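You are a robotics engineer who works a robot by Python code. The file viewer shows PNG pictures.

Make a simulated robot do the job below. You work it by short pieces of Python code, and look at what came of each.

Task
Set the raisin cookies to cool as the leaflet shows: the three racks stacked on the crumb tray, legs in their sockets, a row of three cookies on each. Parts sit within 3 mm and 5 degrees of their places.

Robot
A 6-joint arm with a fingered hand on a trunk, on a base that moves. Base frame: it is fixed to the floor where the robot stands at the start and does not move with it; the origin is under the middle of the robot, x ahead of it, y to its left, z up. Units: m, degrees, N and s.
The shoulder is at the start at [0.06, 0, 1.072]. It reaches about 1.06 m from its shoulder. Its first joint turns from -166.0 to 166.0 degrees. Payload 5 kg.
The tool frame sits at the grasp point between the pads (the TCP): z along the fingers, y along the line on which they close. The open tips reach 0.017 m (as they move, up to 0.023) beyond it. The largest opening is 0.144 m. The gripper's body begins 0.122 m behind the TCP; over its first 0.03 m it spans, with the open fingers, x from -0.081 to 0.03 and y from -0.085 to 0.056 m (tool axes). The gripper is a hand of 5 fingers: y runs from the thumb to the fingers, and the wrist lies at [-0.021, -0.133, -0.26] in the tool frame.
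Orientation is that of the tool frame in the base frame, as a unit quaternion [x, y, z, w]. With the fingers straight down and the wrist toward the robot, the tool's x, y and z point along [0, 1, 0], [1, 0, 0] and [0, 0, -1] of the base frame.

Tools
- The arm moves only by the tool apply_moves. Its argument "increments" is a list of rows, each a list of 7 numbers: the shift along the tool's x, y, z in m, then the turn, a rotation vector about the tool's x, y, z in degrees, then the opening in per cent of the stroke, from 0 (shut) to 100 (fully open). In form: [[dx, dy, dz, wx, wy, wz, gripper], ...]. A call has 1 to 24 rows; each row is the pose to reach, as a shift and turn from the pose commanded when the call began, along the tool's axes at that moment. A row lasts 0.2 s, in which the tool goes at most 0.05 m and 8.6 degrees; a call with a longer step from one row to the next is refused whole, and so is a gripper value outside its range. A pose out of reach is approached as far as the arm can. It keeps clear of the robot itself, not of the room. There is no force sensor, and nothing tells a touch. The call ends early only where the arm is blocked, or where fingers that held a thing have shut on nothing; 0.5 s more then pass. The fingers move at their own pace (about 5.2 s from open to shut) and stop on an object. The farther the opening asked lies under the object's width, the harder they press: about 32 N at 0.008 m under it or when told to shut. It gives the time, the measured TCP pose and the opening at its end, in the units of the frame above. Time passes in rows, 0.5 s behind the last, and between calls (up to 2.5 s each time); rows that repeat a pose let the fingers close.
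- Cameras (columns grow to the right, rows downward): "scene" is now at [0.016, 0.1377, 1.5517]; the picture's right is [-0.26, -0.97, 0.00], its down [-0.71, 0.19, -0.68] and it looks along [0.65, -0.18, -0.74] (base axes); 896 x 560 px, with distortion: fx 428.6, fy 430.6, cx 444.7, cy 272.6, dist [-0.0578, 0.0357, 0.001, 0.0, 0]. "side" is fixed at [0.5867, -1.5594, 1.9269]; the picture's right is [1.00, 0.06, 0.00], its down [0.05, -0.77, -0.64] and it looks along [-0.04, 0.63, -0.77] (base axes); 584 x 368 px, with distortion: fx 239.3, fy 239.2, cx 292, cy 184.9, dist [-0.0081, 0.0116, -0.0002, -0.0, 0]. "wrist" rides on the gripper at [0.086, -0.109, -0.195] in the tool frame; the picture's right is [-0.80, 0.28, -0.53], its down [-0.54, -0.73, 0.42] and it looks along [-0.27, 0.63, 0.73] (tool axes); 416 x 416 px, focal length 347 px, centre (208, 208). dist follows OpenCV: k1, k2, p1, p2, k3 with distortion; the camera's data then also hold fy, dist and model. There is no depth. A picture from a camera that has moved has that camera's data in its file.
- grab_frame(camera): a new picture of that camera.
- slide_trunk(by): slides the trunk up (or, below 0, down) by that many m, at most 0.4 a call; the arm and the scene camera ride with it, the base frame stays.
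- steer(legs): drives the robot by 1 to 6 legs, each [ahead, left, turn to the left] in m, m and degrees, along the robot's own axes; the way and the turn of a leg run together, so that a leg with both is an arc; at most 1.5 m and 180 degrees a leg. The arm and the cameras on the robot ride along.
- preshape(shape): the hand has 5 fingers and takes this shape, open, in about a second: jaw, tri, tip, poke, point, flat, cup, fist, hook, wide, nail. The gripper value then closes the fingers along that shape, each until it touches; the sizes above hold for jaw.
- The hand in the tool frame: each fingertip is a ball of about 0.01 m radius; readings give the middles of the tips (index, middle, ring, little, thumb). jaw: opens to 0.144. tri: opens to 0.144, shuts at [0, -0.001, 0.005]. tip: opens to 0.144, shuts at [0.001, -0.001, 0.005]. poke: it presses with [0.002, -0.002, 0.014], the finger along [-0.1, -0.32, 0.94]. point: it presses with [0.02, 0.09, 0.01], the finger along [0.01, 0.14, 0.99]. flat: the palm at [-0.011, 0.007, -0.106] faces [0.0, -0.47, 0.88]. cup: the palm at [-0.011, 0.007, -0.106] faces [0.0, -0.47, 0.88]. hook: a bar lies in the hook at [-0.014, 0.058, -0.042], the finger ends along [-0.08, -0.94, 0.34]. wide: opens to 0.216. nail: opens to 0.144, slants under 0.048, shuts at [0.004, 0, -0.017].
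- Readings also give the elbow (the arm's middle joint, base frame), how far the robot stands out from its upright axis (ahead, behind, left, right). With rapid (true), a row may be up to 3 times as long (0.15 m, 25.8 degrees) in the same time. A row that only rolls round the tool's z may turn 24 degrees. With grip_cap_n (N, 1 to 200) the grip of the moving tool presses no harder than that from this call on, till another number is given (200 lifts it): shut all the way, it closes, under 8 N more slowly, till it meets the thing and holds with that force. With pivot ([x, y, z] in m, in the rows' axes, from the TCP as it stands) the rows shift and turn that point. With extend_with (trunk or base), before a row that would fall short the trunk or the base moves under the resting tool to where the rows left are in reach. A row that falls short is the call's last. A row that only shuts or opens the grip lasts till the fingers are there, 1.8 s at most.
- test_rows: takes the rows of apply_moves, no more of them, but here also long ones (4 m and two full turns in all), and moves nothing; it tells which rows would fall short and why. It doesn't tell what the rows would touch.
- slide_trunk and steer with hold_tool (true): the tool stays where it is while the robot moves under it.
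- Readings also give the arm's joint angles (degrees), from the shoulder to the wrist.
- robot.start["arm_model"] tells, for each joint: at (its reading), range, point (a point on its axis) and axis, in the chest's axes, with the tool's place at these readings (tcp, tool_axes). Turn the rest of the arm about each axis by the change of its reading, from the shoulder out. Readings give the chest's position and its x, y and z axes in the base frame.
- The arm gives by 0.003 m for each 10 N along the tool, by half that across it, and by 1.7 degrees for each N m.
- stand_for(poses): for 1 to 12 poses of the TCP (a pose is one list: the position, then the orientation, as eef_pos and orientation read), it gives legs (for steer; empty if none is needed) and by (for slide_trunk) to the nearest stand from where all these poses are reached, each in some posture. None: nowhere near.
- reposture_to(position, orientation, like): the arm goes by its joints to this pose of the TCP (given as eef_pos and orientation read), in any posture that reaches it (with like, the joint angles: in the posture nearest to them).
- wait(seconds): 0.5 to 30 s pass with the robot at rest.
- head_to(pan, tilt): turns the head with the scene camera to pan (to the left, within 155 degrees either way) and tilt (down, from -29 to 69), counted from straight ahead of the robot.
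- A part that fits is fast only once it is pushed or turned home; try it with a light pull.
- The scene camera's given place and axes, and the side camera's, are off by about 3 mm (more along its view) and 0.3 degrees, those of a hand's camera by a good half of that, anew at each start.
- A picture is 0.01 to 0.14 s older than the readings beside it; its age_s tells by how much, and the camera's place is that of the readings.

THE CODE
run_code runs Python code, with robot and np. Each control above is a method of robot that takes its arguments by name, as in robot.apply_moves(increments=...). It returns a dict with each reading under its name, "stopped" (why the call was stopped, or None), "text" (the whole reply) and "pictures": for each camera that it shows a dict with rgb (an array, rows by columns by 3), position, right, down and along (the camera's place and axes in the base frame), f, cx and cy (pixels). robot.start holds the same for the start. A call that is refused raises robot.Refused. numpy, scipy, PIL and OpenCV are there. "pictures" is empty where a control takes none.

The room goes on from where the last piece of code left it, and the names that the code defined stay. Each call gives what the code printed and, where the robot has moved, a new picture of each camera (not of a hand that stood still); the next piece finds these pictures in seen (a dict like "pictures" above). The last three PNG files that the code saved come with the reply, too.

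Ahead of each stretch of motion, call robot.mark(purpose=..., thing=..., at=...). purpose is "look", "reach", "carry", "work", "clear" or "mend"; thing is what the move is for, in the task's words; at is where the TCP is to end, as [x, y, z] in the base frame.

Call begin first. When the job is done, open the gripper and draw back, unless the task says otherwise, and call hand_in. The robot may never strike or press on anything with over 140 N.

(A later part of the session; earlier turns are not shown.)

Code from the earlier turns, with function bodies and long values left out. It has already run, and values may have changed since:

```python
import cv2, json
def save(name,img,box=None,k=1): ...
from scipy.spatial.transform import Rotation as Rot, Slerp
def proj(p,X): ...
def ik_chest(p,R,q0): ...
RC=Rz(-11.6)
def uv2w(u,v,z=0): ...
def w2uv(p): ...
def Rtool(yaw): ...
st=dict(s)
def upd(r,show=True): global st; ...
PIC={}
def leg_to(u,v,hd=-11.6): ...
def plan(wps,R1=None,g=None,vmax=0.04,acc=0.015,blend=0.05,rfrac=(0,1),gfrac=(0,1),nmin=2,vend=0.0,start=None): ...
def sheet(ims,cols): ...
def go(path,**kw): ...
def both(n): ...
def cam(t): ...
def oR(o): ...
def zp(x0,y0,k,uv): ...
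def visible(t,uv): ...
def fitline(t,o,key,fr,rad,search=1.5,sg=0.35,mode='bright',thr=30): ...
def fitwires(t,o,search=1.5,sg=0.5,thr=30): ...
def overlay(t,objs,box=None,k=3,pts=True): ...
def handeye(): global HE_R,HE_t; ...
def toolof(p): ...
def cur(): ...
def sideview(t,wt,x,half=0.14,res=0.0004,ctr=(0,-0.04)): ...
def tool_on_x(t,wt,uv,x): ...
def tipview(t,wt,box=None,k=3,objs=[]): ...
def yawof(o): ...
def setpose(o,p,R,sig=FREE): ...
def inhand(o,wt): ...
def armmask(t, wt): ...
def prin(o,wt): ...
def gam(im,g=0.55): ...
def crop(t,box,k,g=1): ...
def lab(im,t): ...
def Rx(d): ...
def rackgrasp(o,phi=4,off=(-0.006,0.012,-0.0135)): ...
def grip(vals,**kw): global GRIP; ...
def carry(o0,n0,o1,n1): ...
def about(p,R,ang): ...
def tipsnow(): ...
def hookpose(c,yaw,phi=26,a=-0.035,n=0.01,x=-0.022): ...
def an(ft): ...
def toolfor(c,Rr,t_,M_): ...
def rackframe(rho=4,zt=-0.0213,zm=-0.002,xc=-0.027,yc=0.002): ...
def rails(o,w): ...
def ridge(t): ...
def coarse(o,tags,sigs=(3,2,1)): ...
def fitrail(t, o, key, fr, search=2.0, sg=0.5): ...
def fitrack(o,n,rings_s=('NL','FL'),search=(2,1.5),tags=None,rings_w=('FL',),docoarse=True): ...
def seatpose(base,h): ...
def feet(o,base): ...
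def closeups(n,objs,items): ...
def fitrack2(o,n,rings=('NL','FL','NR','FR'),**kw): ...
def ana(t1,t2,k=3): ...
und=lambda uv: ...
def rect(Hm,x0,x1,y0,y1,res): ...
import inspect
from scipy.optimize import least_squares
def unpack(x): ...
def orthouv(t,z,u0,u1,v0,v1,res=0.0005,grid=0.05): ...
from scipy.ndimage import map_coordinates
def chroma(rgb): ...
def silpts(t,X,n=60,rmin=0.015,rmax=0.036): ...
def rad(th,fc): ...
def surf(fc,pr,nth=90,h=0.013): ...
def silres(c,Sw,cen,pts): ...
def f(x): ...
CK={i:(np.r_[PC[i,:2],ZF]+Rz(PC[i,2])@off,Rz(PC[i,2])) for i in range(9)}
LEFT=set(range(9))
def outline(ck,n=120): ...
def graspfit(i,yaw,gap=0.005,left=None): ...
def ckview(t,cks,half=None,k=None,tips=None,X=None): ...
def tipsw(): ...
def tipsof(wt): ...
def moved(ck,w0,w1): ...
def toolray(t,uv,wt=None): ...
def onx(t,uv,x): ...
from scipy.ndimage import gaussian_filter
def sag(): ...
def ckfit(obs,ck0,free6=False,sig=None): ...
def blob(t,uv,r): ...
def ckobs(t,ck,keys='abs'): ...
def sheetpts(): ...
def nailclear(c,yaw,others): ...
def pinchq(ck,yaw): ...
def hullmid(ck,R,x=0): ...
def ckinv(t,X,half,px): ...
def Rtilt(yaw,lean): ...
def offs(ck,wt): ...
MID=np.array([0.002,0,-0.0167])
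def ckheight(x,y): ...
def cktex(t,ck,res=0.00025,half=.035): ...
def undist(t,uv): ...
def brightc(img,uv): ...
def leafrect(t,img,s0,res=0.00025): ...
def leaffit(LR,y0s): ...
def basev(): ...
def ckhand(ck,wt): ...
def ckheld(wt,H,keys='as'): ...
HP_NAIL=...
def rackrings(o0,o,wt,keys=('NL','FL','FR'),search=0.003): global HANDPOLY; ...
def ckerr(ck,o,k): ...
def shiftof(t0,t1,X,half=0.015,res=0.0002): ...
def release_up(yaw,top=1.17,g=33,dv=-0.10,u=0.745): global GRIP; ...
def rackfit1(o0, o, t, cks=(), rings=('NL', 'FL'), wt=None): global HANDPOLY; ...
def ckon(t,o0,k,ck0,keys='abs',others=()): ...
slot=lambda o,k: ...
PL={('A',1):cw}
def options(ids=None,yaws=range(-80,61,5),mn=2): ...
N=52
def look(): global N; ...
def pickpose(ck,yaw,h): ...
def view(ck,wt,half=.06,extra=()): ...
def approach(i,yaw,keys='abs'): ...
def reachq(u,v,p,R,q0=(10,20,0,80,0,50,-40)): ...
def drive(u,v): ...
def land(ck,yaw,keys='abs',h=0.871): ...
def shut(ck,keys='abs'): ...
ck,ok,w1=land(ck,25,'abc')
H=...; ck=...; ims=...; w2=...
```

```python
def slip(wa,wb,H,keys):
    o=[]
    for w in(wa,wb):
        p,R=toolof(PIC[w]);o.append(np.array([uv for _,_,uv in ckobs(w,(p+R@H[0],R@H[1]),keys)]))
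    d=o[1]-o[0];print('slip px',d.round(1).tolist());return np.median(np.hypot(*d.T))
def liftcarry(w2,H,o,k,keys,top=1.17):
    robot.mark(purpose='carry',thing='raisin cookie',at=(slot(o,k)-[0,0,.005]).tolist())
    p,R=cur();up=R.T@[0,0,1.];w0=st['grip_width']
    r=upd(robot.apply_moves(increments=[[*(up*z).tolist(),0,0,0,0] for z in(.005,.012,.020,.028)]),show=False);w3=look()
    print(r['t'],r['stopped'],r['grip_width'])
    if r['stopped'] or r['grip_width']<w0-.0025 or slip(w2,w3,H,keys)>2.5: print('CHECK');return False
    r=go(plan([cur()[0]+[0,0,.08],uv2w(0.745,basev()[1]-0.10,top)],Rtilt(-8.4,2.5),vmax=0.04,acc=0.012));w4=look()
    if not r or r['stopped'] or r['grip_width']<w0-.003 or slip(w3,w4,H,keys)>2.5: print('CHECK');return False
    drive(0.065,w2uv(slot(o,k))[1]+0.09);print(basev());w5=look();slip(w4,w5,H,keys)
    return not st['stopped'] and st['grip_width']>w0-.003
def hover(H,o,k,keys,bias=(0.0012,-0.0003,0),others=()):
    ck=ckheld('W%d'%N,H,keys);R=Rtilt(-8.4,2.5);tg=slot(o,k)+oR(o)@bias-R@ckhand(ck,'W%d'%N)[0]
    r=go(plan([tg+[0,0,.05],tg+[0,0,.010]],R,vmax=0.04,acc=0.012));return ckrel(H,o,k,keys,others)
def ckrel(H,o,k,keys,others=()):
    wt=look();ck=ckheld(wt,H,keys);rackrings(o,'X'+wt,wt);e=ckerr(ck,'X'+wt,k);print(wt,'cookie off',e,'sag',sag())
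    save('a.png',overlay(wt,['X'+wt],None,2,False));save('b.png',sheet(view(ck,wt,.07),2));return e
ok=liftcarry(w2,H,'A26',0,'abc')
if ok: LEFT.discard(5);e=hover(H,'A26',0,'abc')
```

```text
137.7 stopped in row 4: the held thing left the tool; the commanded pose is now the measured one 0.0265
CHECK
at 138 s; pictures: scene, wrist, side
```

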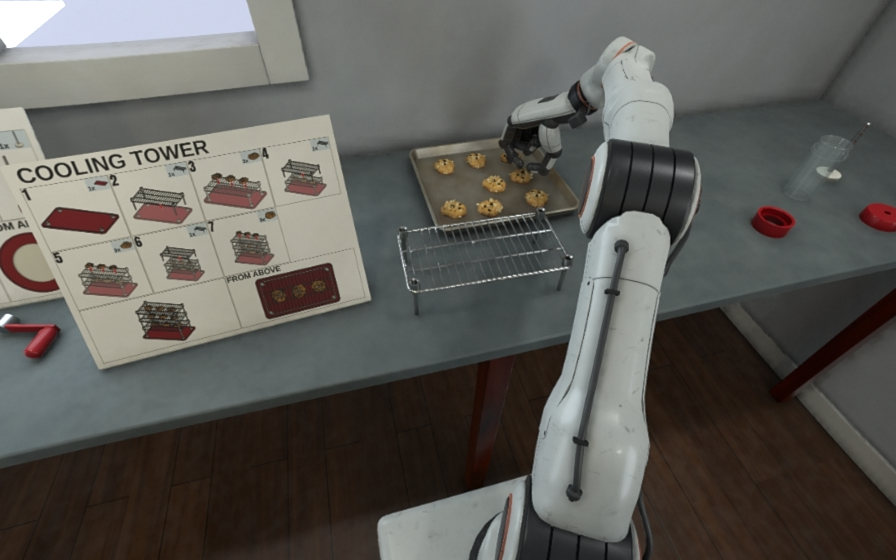

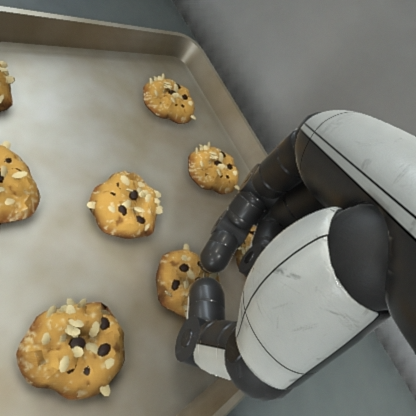

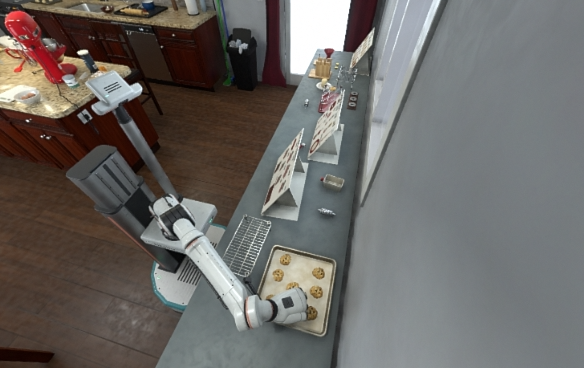

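```python
def imshift(t0,t1,poly):
    a,b=[PIC[t]['rgb'].astype(np.float32).mean(2) for t in(t0,t1)];a,b=[np.log(np.minimum(x,75)+10) for x in(a,b)];m=np.zeros(a.shape,np.uint8);cv2.fillPoly(m,[np.array(poly,np.int32)],1);M=np.eye(2,3,dtype=np.float32)
    cc,M=cv2.findTransformECC(a,b,M,cv2.MOTION_TRANSLATION,(3,100,1e-7),m,3);return M[:,2].round(2),round(cc,3)
IDX=[(216,232),(228,208),(240,195),(256,205),(244,226),(232,243),(220,243)];TH=[(183,315),(195,308),(212,315),(214,345),(190,385),(170,385),(180,345)];PALM=[(285,200),(345,195),(345,260),(270,260)]
for a,b in[(42,43),(53,54),(44,45),(44,55),(45,46),(49,50),(37,38),(34,35),(39,45)]:
    print(a,b,'index',imshift('W%d'%a,'W%d'%b,IDX),'thumb',imshift('W%d'%a,'W%d'%b,TH),'palm',imshift('W%d'%a,'W%d'%b,PALM))
p,R=toolof(PIC['W44']);c=cam('W44')
for X in([.002,.03,-.016],[.002,-.031,-.018]): print([(proj(c,p+R@(X+d*.001))-proj(c,p+R@X)).round(2) for d in np.eye(3)])
ims=[lab(crop('W%d'%n,(160,195,280,375),4,.55),str(n)) for n in(42,43,44,45,53,54,55,39)];save('a.png',sheet(ims,4))
```

```text
42 43 index (array([-0.33, -0.64], dtype=float32), 0.978) thumb (array([ 0.59, -0.55], dtype=float32), 0.957) palm (array([0.08, 0.03], dtype=float32), 0.999)
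53 54 index (array([-1.05,  0.29], dtype=float32), 0.992) thumb (array([ 0.82, -0.08], dtype=float32), 0.971) palm (array([0.05, 0.14], dtype=float32), 0.998)
44 45 index (array([0.03, 1.09], dtype=float32), 0.989) thumb (array([-0.35, -0.84], dtype=float32), 0.946) palm (array([-0.02, -0.22], dtype=float32), 0.993)
44 55 index (array([-2.35,  0.2 ], dtype=float32), 0.944) thumb (array([0.02, 0.48], dtype=float32), 0.935) palm (array([-0.16,  0.3 ], dtype=float32), 0.989)
45 46 index (array([2.09, 1.44], dtype=float32), 0.894) thumb (array([-0.38, -0.56], dtype=float32), 0.857) palm (array([0.02, 0.05], dtype=float32), 0.988)
49 50 index (array([0.58, 0.2 ], dtype=float32), 0.947) thumb (array([-1.45, -0.74], dtype=float32), 0.964) palm (array([ 0.07, -0.17], dtype=float32), 0.996)
37 38 index (array([-1.11,  0.09], dtype=float32), 0.992) thumb (array([-1.92,  2.83], dtype=float32), 0.928) palm (array([ 0.03, -0.  ], dtype=float32), 0.999)
34 35 index (array([-2.21, -2.99], dtype=float32), 0.97) thumb (array([0.6, 5.1], dtype=float32), 0.803) palm (array([0.68, 0.28], dtype=float32), 0.994)
39 45 index (array([0.84, 0.16], dtype=float32), 0.873) thumb (array([ 0.56, -3.13], dtype=float32), 0.942) palm (array([ 0.15, -0.45], dtype=float32), 0.995)
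[array([[-1.13, -0.75]]), array([[ 0.36, -1.13]]), array([[-0.82,  0.52]])]
[array([[-1.39, -0.79]]), array([[ 0.51, -1.6 ]]), array([[-0.9 ,  0.32]])]
at 138 s; pictures: a.png
```

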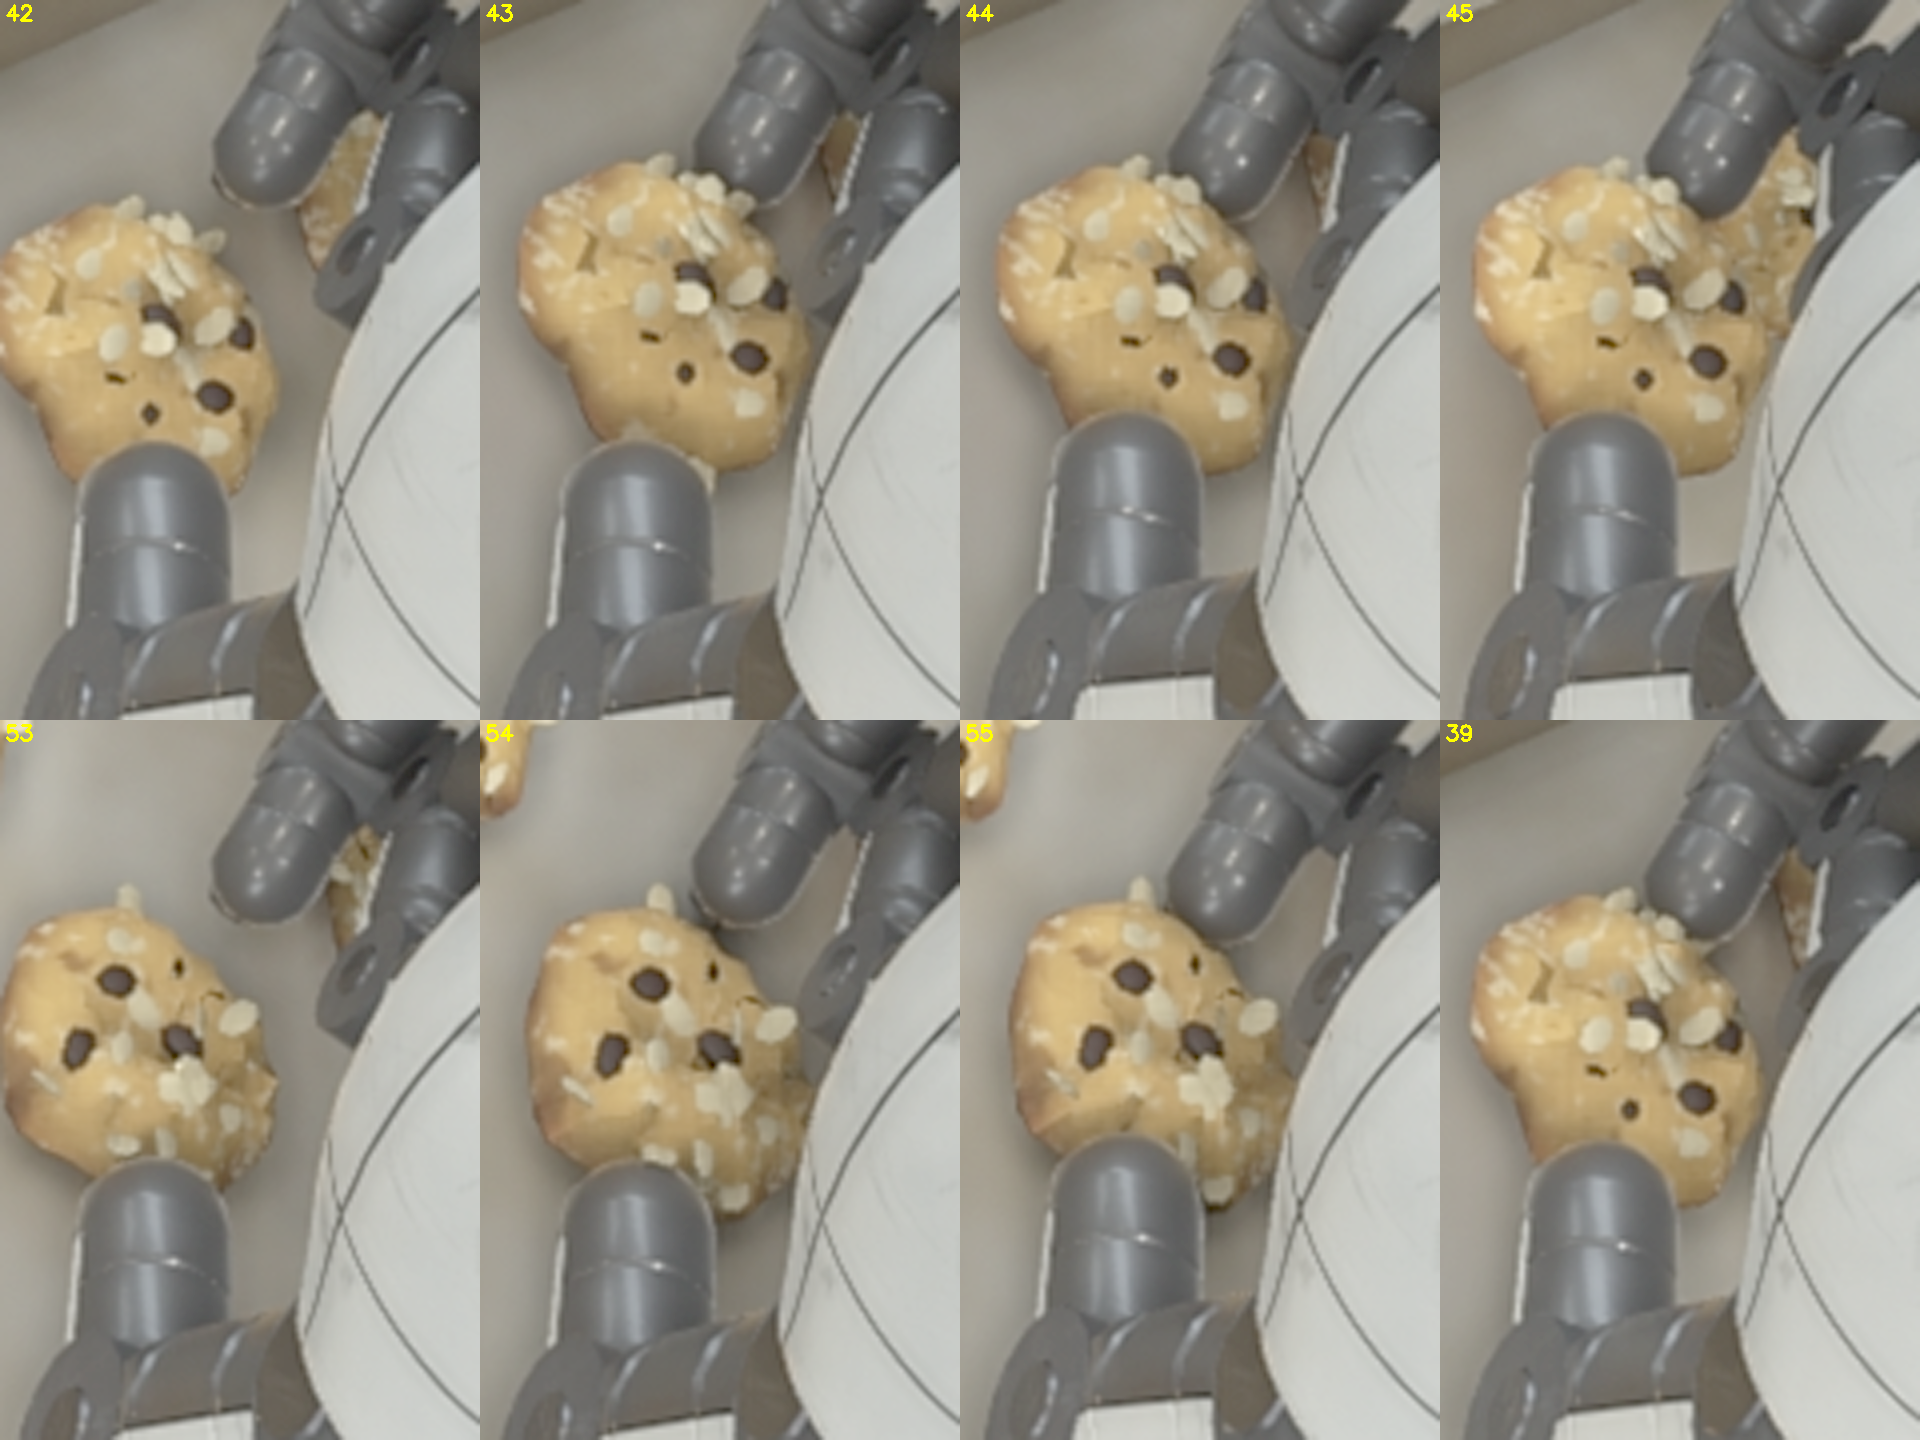

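```python
LEAN=0.7
def pickpose(ck,yaw,h):
    R=Rtilt(yaw,LEAN);Ry=Rtool(yaw);return np.r_[ck[0][:2],h]+Ry@[0,hullmid(ck,Ry)-0.0015,0]-R@MID,R
def edge(t,a,b,n=12,w=4):
    a,b=np.array(a,float),np.array(b,float);d=(b-a)/np.linalg.norm(b-a);nn=np.array([-d[1],d[0]]);im=PIC[t]['rgb'].astype(float).mean(2);s_=np.arange(-w,w,.05)
    P_=np.linspace(a,b,n)[None]+s_[:,None,None]*nn;v=map_coordinates(im,[P_[...,1],P_[...,0]],order=3).mean(1);g_=abs(np.gradient(v));j=g_.argmax();m=abs(s_-s_[j])<1;return round(float((g_[m]**2*s_[m]).sum()/(g_[m]**2).sum()),2)
def defl(t): return np.array([edge(t,(215,227),(224,212)),edge(t,(240,236),(246,225),w=3),edge(t,(218,343),(218,322),w=5)])
for n in(42,43,53,54,44,45,55): print(n,defl('W%d'%n))
robot.mark(purpose='mend',thing='raisin cookie',at=pickpose(ck,25,.875)[0].tolist())
ck=ckfit(ckobs('W56',ck,'ab'),ck)
tg,R=pickpose(ck,27,0.890)
r=go(plan([tg],R,g=33,nmin=8,gfrac=(0,0.01)),grip_cap_n=10);w0=look();ck=ckfit(ckobs(w0,ck,'abc'),ck);print(offs(ck,w0),defl(w0),np.degrees(np.arctan2(ck[1][1,0],ck[1][0,0])),nailclear(ck[0],27,LEFT-{5}))
ck,ok,w1=land(ck,27,'abc',h=0.8695);print(defl(w1)-defl(w0));save('a.png',sheet(view(ck,w1),2))
```

```text
42 [-0.54  0.29 -0.77]
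43 [-0.45  1.58 -0.59]
53 [-1.14 -0.66 -1.56]
54 [-1.12 -0.48 -0.87]
44 [-0.1   2.01  1.4 ]
45 [-0.26  1.19  0.8 ]
55 [-0.22  1.08  1.11]
t 140.2 rows 8 pos [0.5766, -1.3292, 0.8726] err mm [-1.2  0.5 -0.9] rot err [-0.05  0.05 -0.15] w 0.0448 q [29.8, 48.3, 0.0, 50.7, 13.6, 82.4, -101.7] chest [-0.1205, -0.9326, 0.9515]
{'idx': np.float64(9.1), 'th': np.float64(11.3), 'lat': np.float64(0.9), 'h': array([25.9, 26.3])} [-0.43  0.04 -0.62] 98.81886247471674 (11, 16)
t 141.6 rows 6 pos [0.5777, -1.3284, 0.8583] err mm [ 1.7 -0.9  5. ] rot err [-0.14 -0.3  -0.3 ] w 0.045 q [29.9, 48.6, 0.0, 52.4, 15.1, 80.3, -102.5] chest [-0.1209, -0.9324, 0.9517]
W58 {'idx': np.float64(8.4), 'th': np.float64(11.9), 'lat': np.float64(0.9), 'h': array([13.1, 11.6])} sag [1.4 0.  5.9] [ 1.  -0.4 -0. ]
[0.2  0.49 2.18]
at 142 s; pictures: scene, wrist, side, a.png
```

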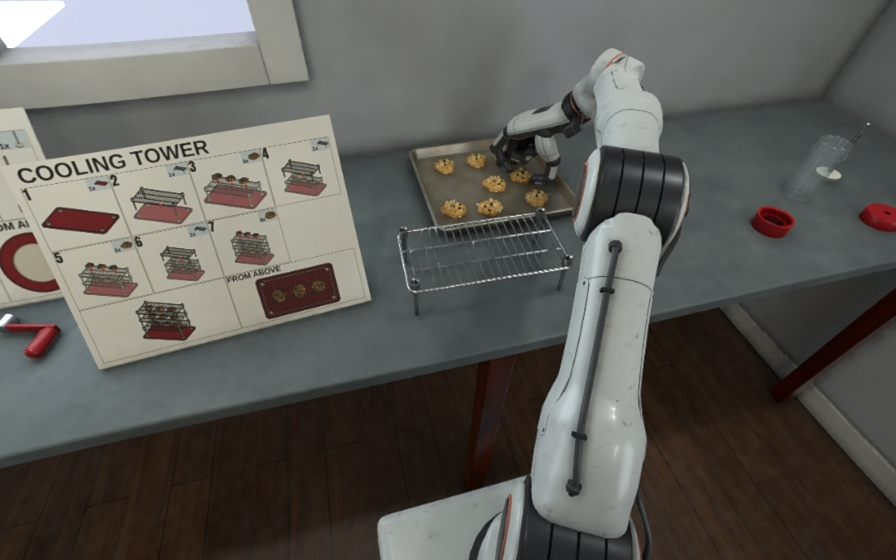

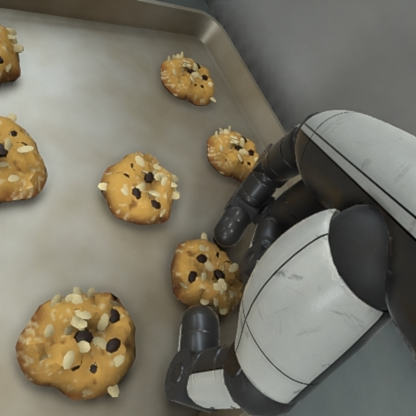

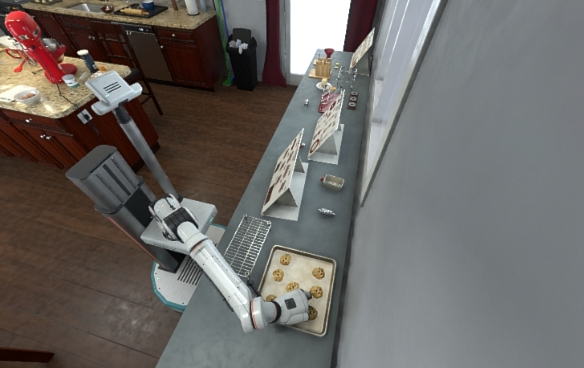

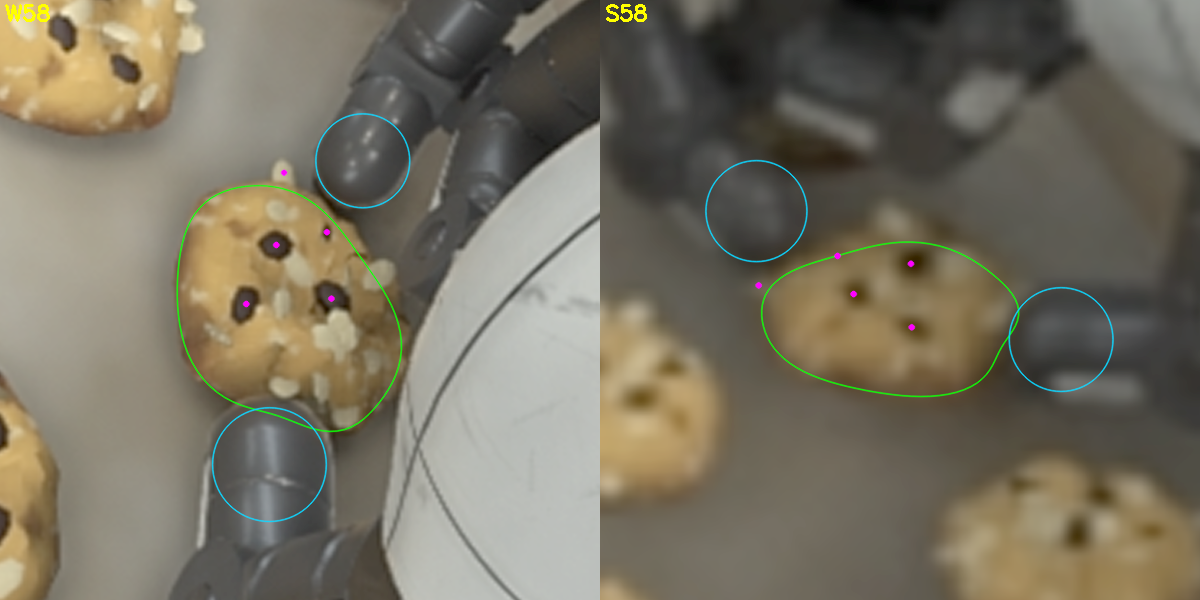

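```python
def relpose(ref,t,ids,verbose=True):
    # true camera pose of t, by tracking the texture of resting cookies from picture ref
    c0,c1=cam(ref),cam(t);g0,g1=[cv2.cvtColor(PIC[x]['rgb'],cv2.COLOR_RGB2GRAY) for x in(ref,t)];Ps=[]
    for i in ids:
        a=np.arange(-.016,.017,.008);X,Y=np.meshgrid(a,a);Z,rho=ckheight(X,Y);Ps.append(np.c_[X[rho<.75],Y[rho<.75],Z[rho<.75]]@CK[i][1].T+CK[i][0])
    Ps=np.vstack(Ps);u0=proj(c0,Ps).astype(np.float32);u1=proj(c1,Ps).astype(np.float32);m=visible(ref,u0)&visible(t,u1);Ps,u0,u1=Ps[m],u0[m],u1[m]
    nz=lambda g:np.clip(128+90*(np.log(g+10.)-gaussian_filter(np.log(g+10.),5)),0,255).astype(np.uint8)
    u1,ok,_=cv2.calcOpticalFlowPyrLK(nz(g0),nz(g1),u0,u1.copy(),winSize=(13,13),maxLevel=1,flags=cv2.OPTFLOW_USE_INITIAL_FLOW);p,R=toolof(PIC[t])
    f=lambda x:np.r_[((proj(c1,(Ps-p-x[:3])@Rot.from_rotvec(x[3:]).as_matrix()+p)-u1)[ok[:,0]>0]/0.3).ravel(),x/([.001]*3+[.004]*3)]
    s=least_squares(f,np.zeros(6),loss='cauchy',x_scale=[.001]*3+[.004]*3);return p+s.x[:3],Rot.from_rotvec(s.x[3:]).as_matrix()@R
HANDPOLY=HP_NAIL
for n in(53,54,55,57,58):
    p,R=relpose('W54','W%d'%n,[2,4,1,6,7]);print(n,p.round(4),(toolof(PIC['W%d'%n])[0]-p).round(4),'lean',np.degrees(np.arcsin(R[2,1])).round(2),'nominal tips h',[round((p+R@X)[2]*1000-863,1) for X in([.002,.034,-.016],[.002,-.035,-.0174])],PIC['W%d'%n]['st']['fingertips'][0],PIC['W%d'%n]['st']['fingertips'][4])
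ims=[lab(crop('W%d'%n,(160,195,280,400),4,.55),str(n)) for n in(54,57,58)];d=np.clip(128+2*(ims[2].astype(int)-ims[1]),0,255).astype(np.uint8);save('a.png',sheet(ims+[d],4))
```

```text
53 [ 0.5696 -1.3354  0.8719] [-0.0002 -0.001  -0.0008] lean 2.43 nominal tips h [np.float64(26.3), np.float64(24.8)] [0.0017, 0.0338, -0.016] [0.0018, -0.0349, -0.0177]
54 [ 0.5718 -1.3303  0.8588] [-0. -0.  0.] lean 2.41 nominal tips h [np.float64(13.2), np.float64(11.7)] [0.0017, 0.0338, -0.016] [0.0018, -0.0349, -0.0177]
55 [ 0.5724 -1.3297  0.8583] [ 0.0006 -0.0009 -0.0006] lean 2.42 nominal tips h [np.float64(12.8), np.float64(11.2)] [0.0021, 0.0302, -0.0153] [0.0021, -0.0305, -0.0182]
57 [ 0.5766 -1.3281  0.873 ] [-0.0004 -0.0001 -0.0006] lean 0.52 nominal tips h [np.float64(26.3), np.float64(27.1)] [0.0015, 0.0339, -0.0161] [0.0013, -0.0346, -0.0173]
58 [ 0.5765 -1.3287  0.8581] [ 0.0005 -0.0005 -0.0003] lean 0.82 nominal tips h [np.float64(11.6), np.float64(12.0)] [0.0022, 0.0338, -0.0177] [0.0013, -0.0346, -0.0173]
at 142 s; pictures: a.png
```

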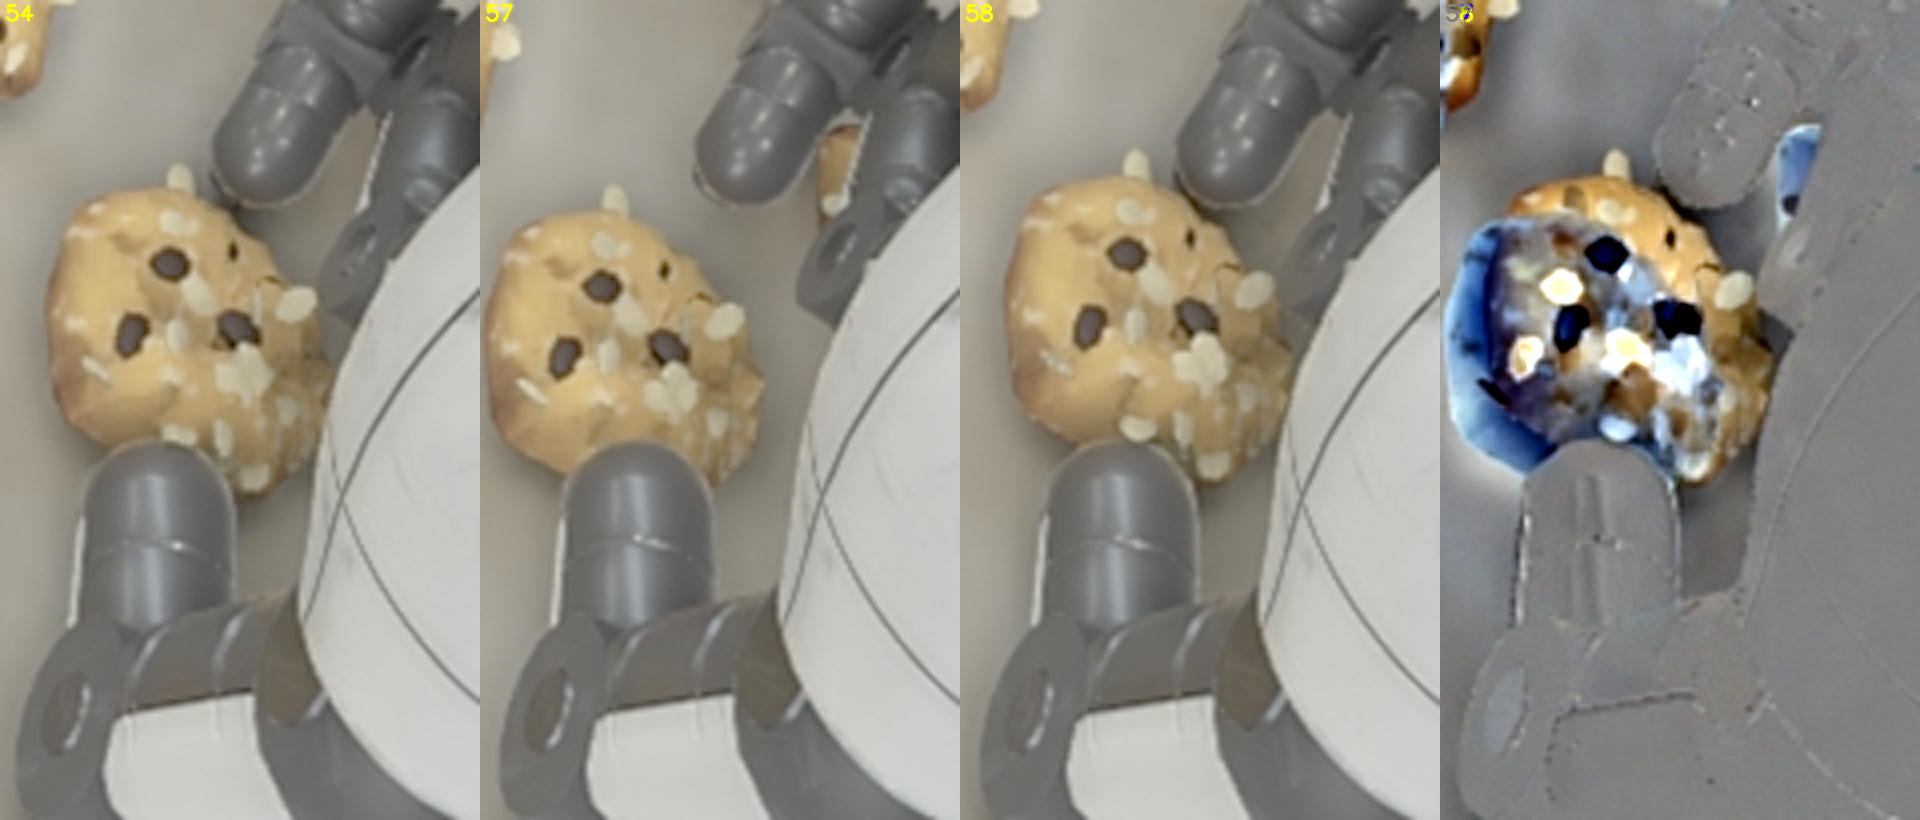

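```python
ck,w2=shut(ck,'abc');H=ckhand(ck,w2);save('c.png',sheet(view(ck,w2),2));print(defl(w2))
src=inspect.getsource(liftcarry).replace('Rtilt(-8.4,2.5)','Rtilt(-8.4,LEAN)');exec(src)
src=inspect.getsource(hover).replace('Rtilt(-8.4,2.5)','Rtilt(-8.4,LEAN)');exec(src)
src=inspect.getsource(release_up).replace('Rtilt(yaw,2.5)','Rtilt(yaw,LEAN)');exec(src)
if st['grip_width']<0.0425:
    ok=liftcarry(w2,H,'A26',0,'abc')
    if ok: LEFT.discard(5);e=hover(H,'A26',0,'abc')
```

```text
t 142.7 None w 0.0425 [[0.0022, 0.0315, -0.017], [-0.0127, -0.005, -0.0749], [-0.0351, -0.0099, -0.086], [-0.0504, -0.0105, -0.094], [0.0022, -0.0294, -0.0183]]
W59 {'idx': np.float64(4.8), 'th': np.float64(7.9), 'lat': np.float64(0.8), 'h': array([12. , 12.2])} [ 0.8  1.8 -0. ] 0.060796251269978785
[-0.    1.1   1.19]
at 143 s; pictures: scene, wrist, side, c.png
```

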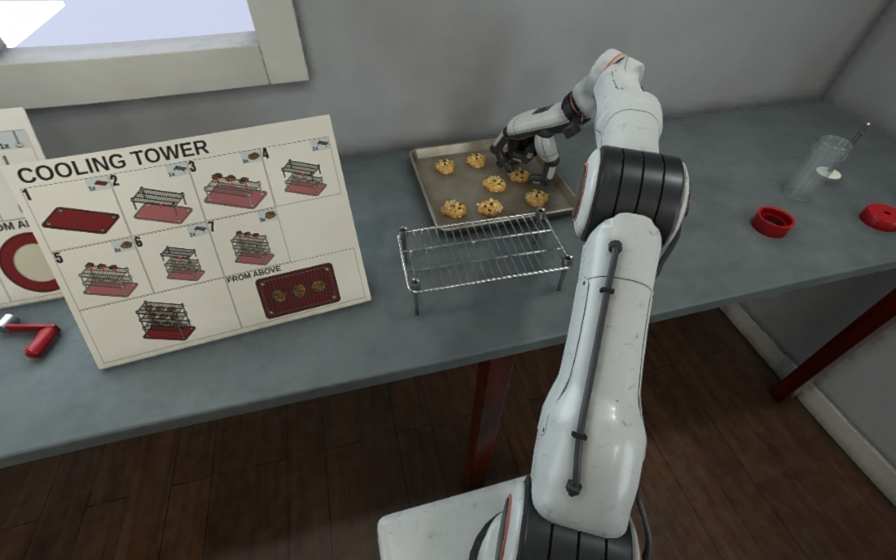

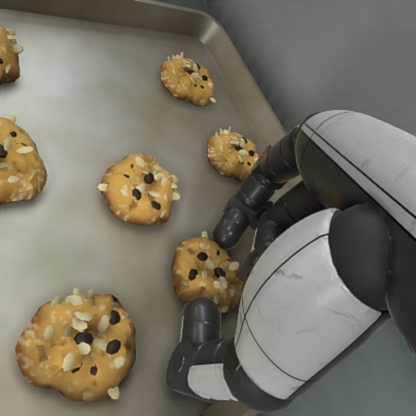

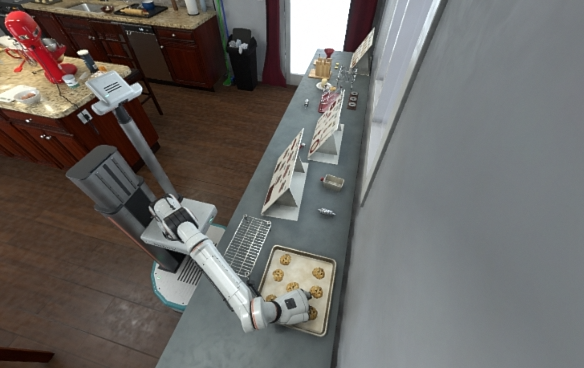

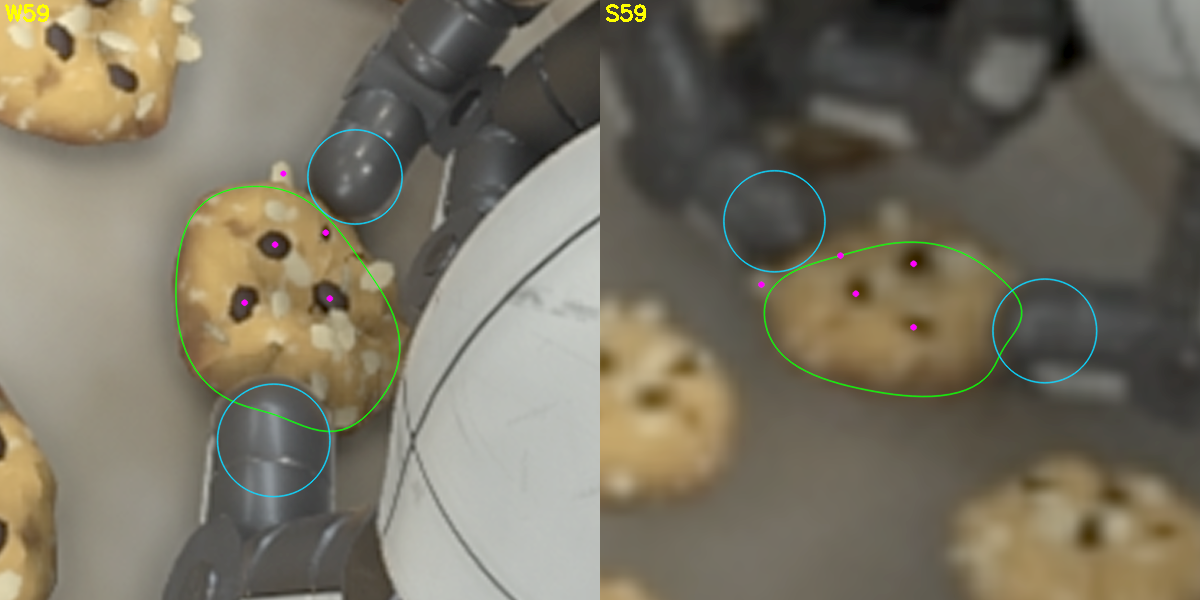

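```python
r=grip([0],grip_cap_n=10);w2b=look();print(defl(w2b),np.ptp(tipsnow()[[0,4],1]),sag());slip(w2,w2b,H,'abc')
ims=[lab(crop(t,(160,195,280,400),4,.55),t) for t in('W55',w2,w2b)];d=np.clip(128+2*(ims[2].astype(int)-ims[1]),0,255).astype(np.uint8);save('a.png',sheet(ims+[d],4))
```

```text
t 143.4 None w 0.0412 [[0.0022, 0.0315, -0.017], [-0.0119, -0.0027, -0.0818], [-0.0367, -0.008, -0.0927], [-0.0521, -0.0076, -0.0995], [0.0032, -0.0294, -0.0176]]
[-0.05  0.94  0.47] 0.05991131990250302 [0.7 0.5 5.7]
slip px [[-0.4, -0.1], [-0.9, -0.1], [-0.7, 0.1]]
at 143 s; pictures: scene, wrist, side, a.png
```

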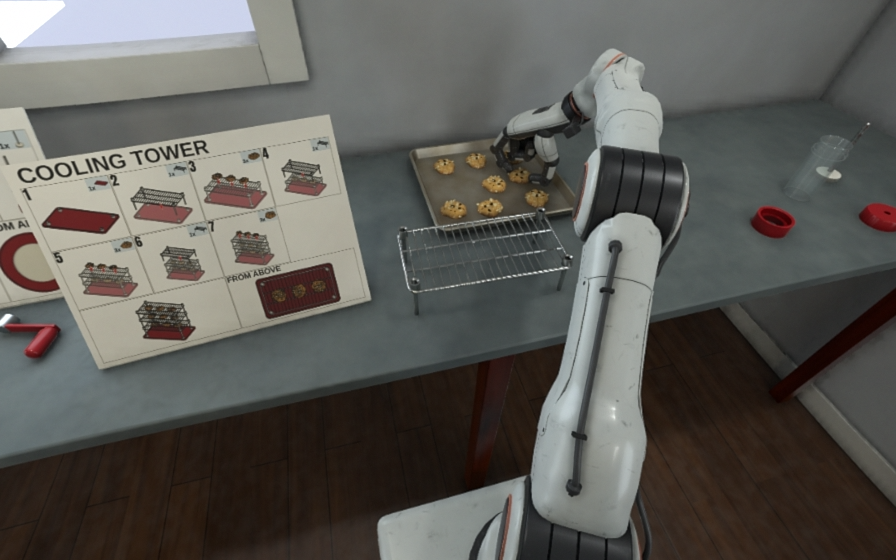

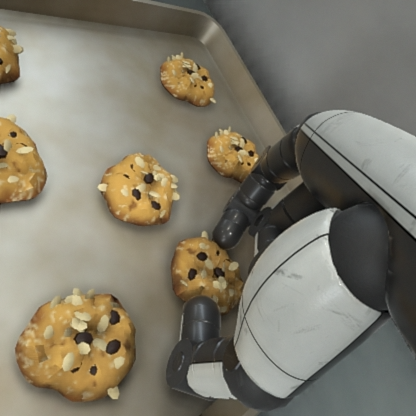

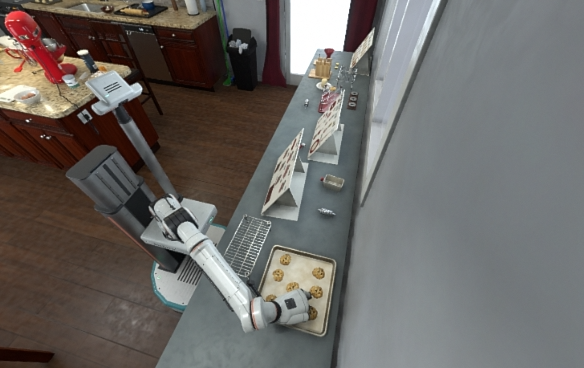

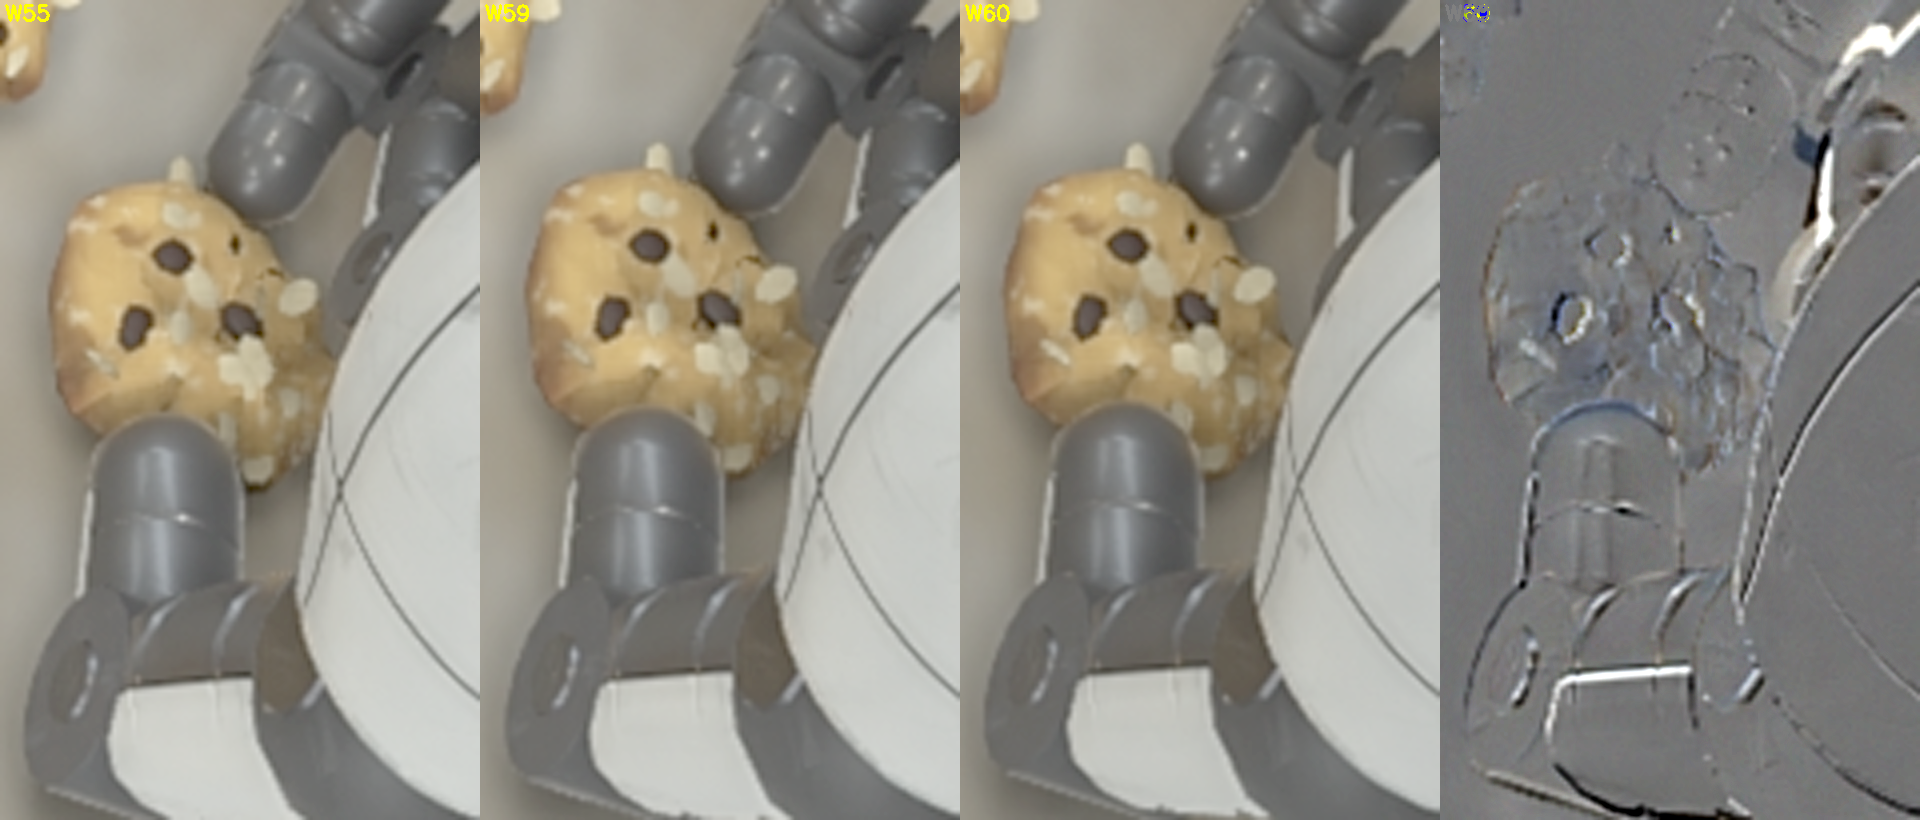

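```python
w2=w2b;ck=ckfit(ckobs(w2,ck,'abc'),ck);H=ckhand(ck,w2)
ok=liftcarry(w2,H,'A26',0,'abc')
if ok: LEFT.discard(5);e=hover(H,'A26',0,'abc')
```

```text
144.8 None 0.0397
slip px [[-0.4, -0.0], [-0.1, -0.5], [-0.0, -0.2]]
t 147.9 rows 13 pos [0.5201, -1.1698, 1.1679] err mm [-1.7 -2.6 -0.4] rot err [0.07 0.18 0.23] w 0.0389 q [15.5, 11.7, 0.0, 64.3, -10.9, 81.0, -42.9] chest [-0.121, -0.933, 0.9513]
slip px [[-0.9, 0.6], [-0.8, 1.0], [-1.0, 0.4]]
{'stopped': None, 't': 154.7, 'eef_pos': [0.7841, 0.1833, 1.168], 'orientation': [0.751, 0.661, 0.002, 0.002], 'grip_width': 0.0395, 'joint angles': [15.4, 11.8, 0.0, 64.2, -10.9, 81.2, -42.9], 'robot x, y, heading': [0.1399, 0.4096, -11.0], 'chest position': [0.1397, 0.4095, 0.9509]}
[0.0545 0.4292]
slip px [[-0.3, 0.8], [-1.2, 1.0], [-0.8, 1.0]]
t 157.1 rows 10 pos [0.7949, 0.1715, 0.9429] err mm [ 0.2 -2.9  1.1] rot err [-0.    0.07  0.31] w 0.0395 q [15.8, 11.7, 0.0, 96.0, 7.1, 43.7, -41.0] chest [0.1398, 0.4095, 0.9509]
FL [ 3.  -1.2] XW64 [ 2.41 -1.41  0.02] -8.55
W64 cookie off [-0.8 -2.5 11.2] sag [ 2.7 -1.4  1.1]
at 157 s; pictures: scene, wrist, side, a.png, b.png
```

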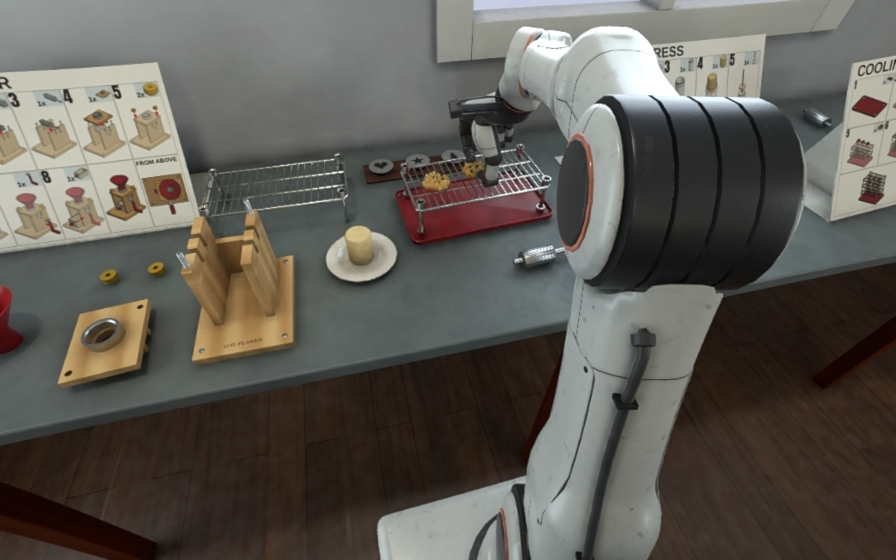

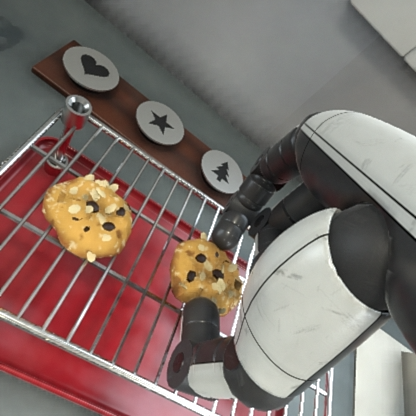

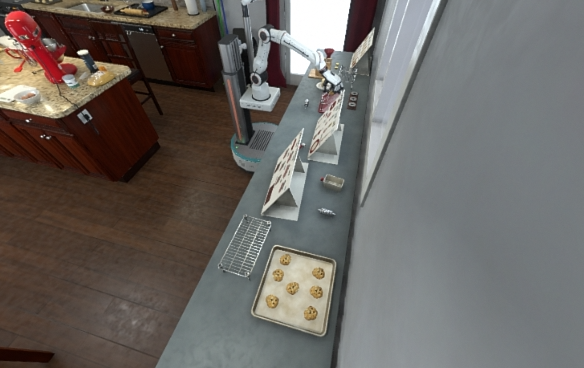

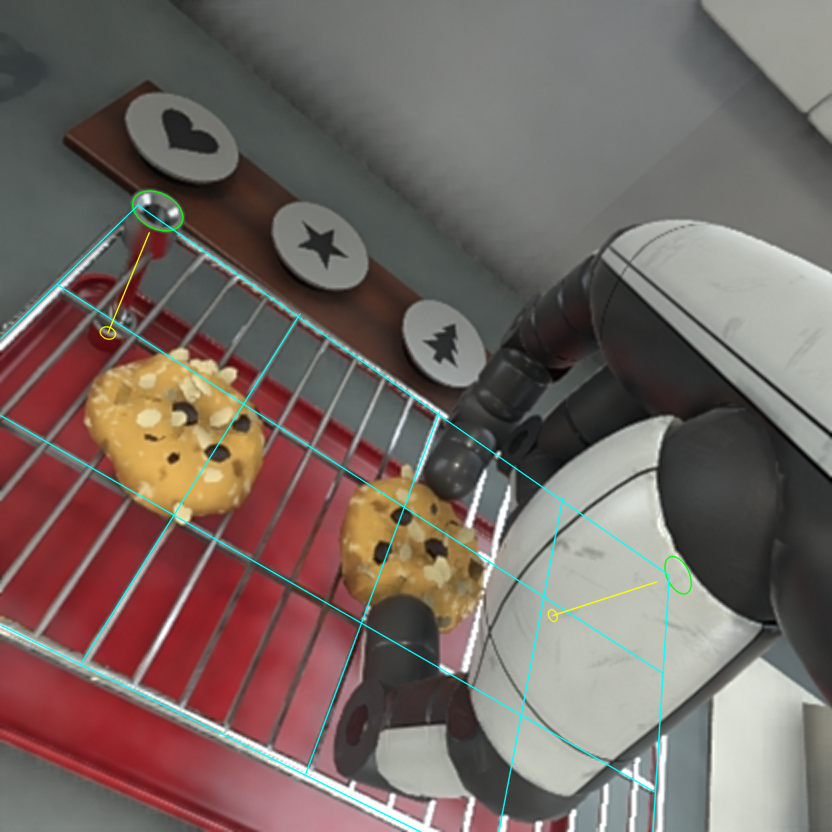

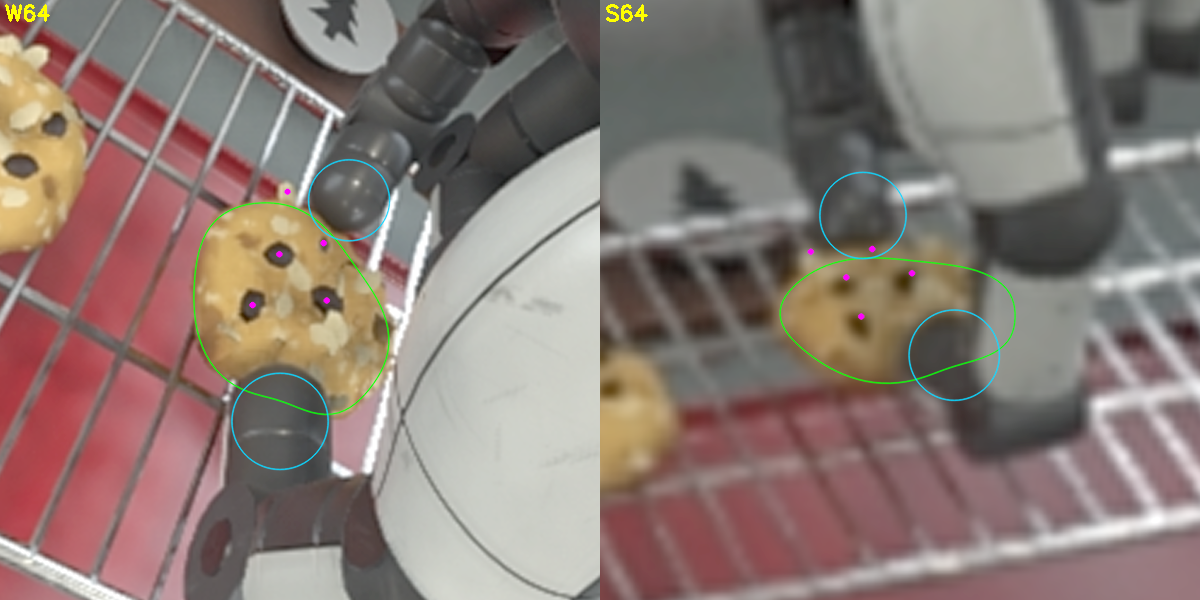

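```python
ck=ckheld('W64',H,'abc')
c1=ckon('W64','A26',1,PL[('A',1)],'abs',[ck]);print('held',ckerr(ck,'XW64',0),ckhand(ck,'W64')[0]*1000,H[0]*1000)
c1s=ckon('S64','A26',1,PL[('A',1)],'as',[ck])
ims=[lab(crop('W%d'%n,(160,215,260,345),5,.55),str(n)) for n in(61,62,63,64)];save('a.png',sheet(ims,4));print([defl('W%d'%n) for n in(60,61,62,63,64)]);print([(PIC['W%d'%n]['st']['fingertips'][0],PIC['W%d'%n]['st']['fingertips'][4]) for n in(60,61,62,63,64)])
save('b.png',overlay('W64',['XW64'],None,3))
```

```text
W64 23 rack shift [ 2.6 -1.8  0. ] -8.33
   cookie 1 [-2.4  0.3  0. ] yaw -118.0
held [-1.1 -2.1 11.2] [ 3.3529  0.7654 -5.0146] [ 3.3126  1.6303 -5.3262]
S64 36 rack shift [-0.1 -0.1 -0. ] -8.35
   cookie 1 [-0.8  0.2  0. ] yaw -117.4
[array([-0.05,  0.94,  0.47]), array([-0.26,  0.47,  1.  ]), array([-1.68, -0.16,  1.35]), array([-0.11,  0.14, -2.01]), array([-3.18,  1.07,  1.3 ])]
[([0.0022, 0.0315, -0.017], [0.0032, -0.0294, -0.0176]), ([0.0023, 0.0314, -0.0154], [0.0032, -0.0294, -0.0176]), ([0.0027, 0.031, -0.0156], [0.0032, -0.0294, -0.0176]), ([0.0018, 0.0296, -0.0156], [0.0033, -0.0304, -0.0169]), ([0.0018, 0.0296, -0.0156], [0.0019, -0.0297, -0.0168])]
at 157 s; pictures: a.png, b.png
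```

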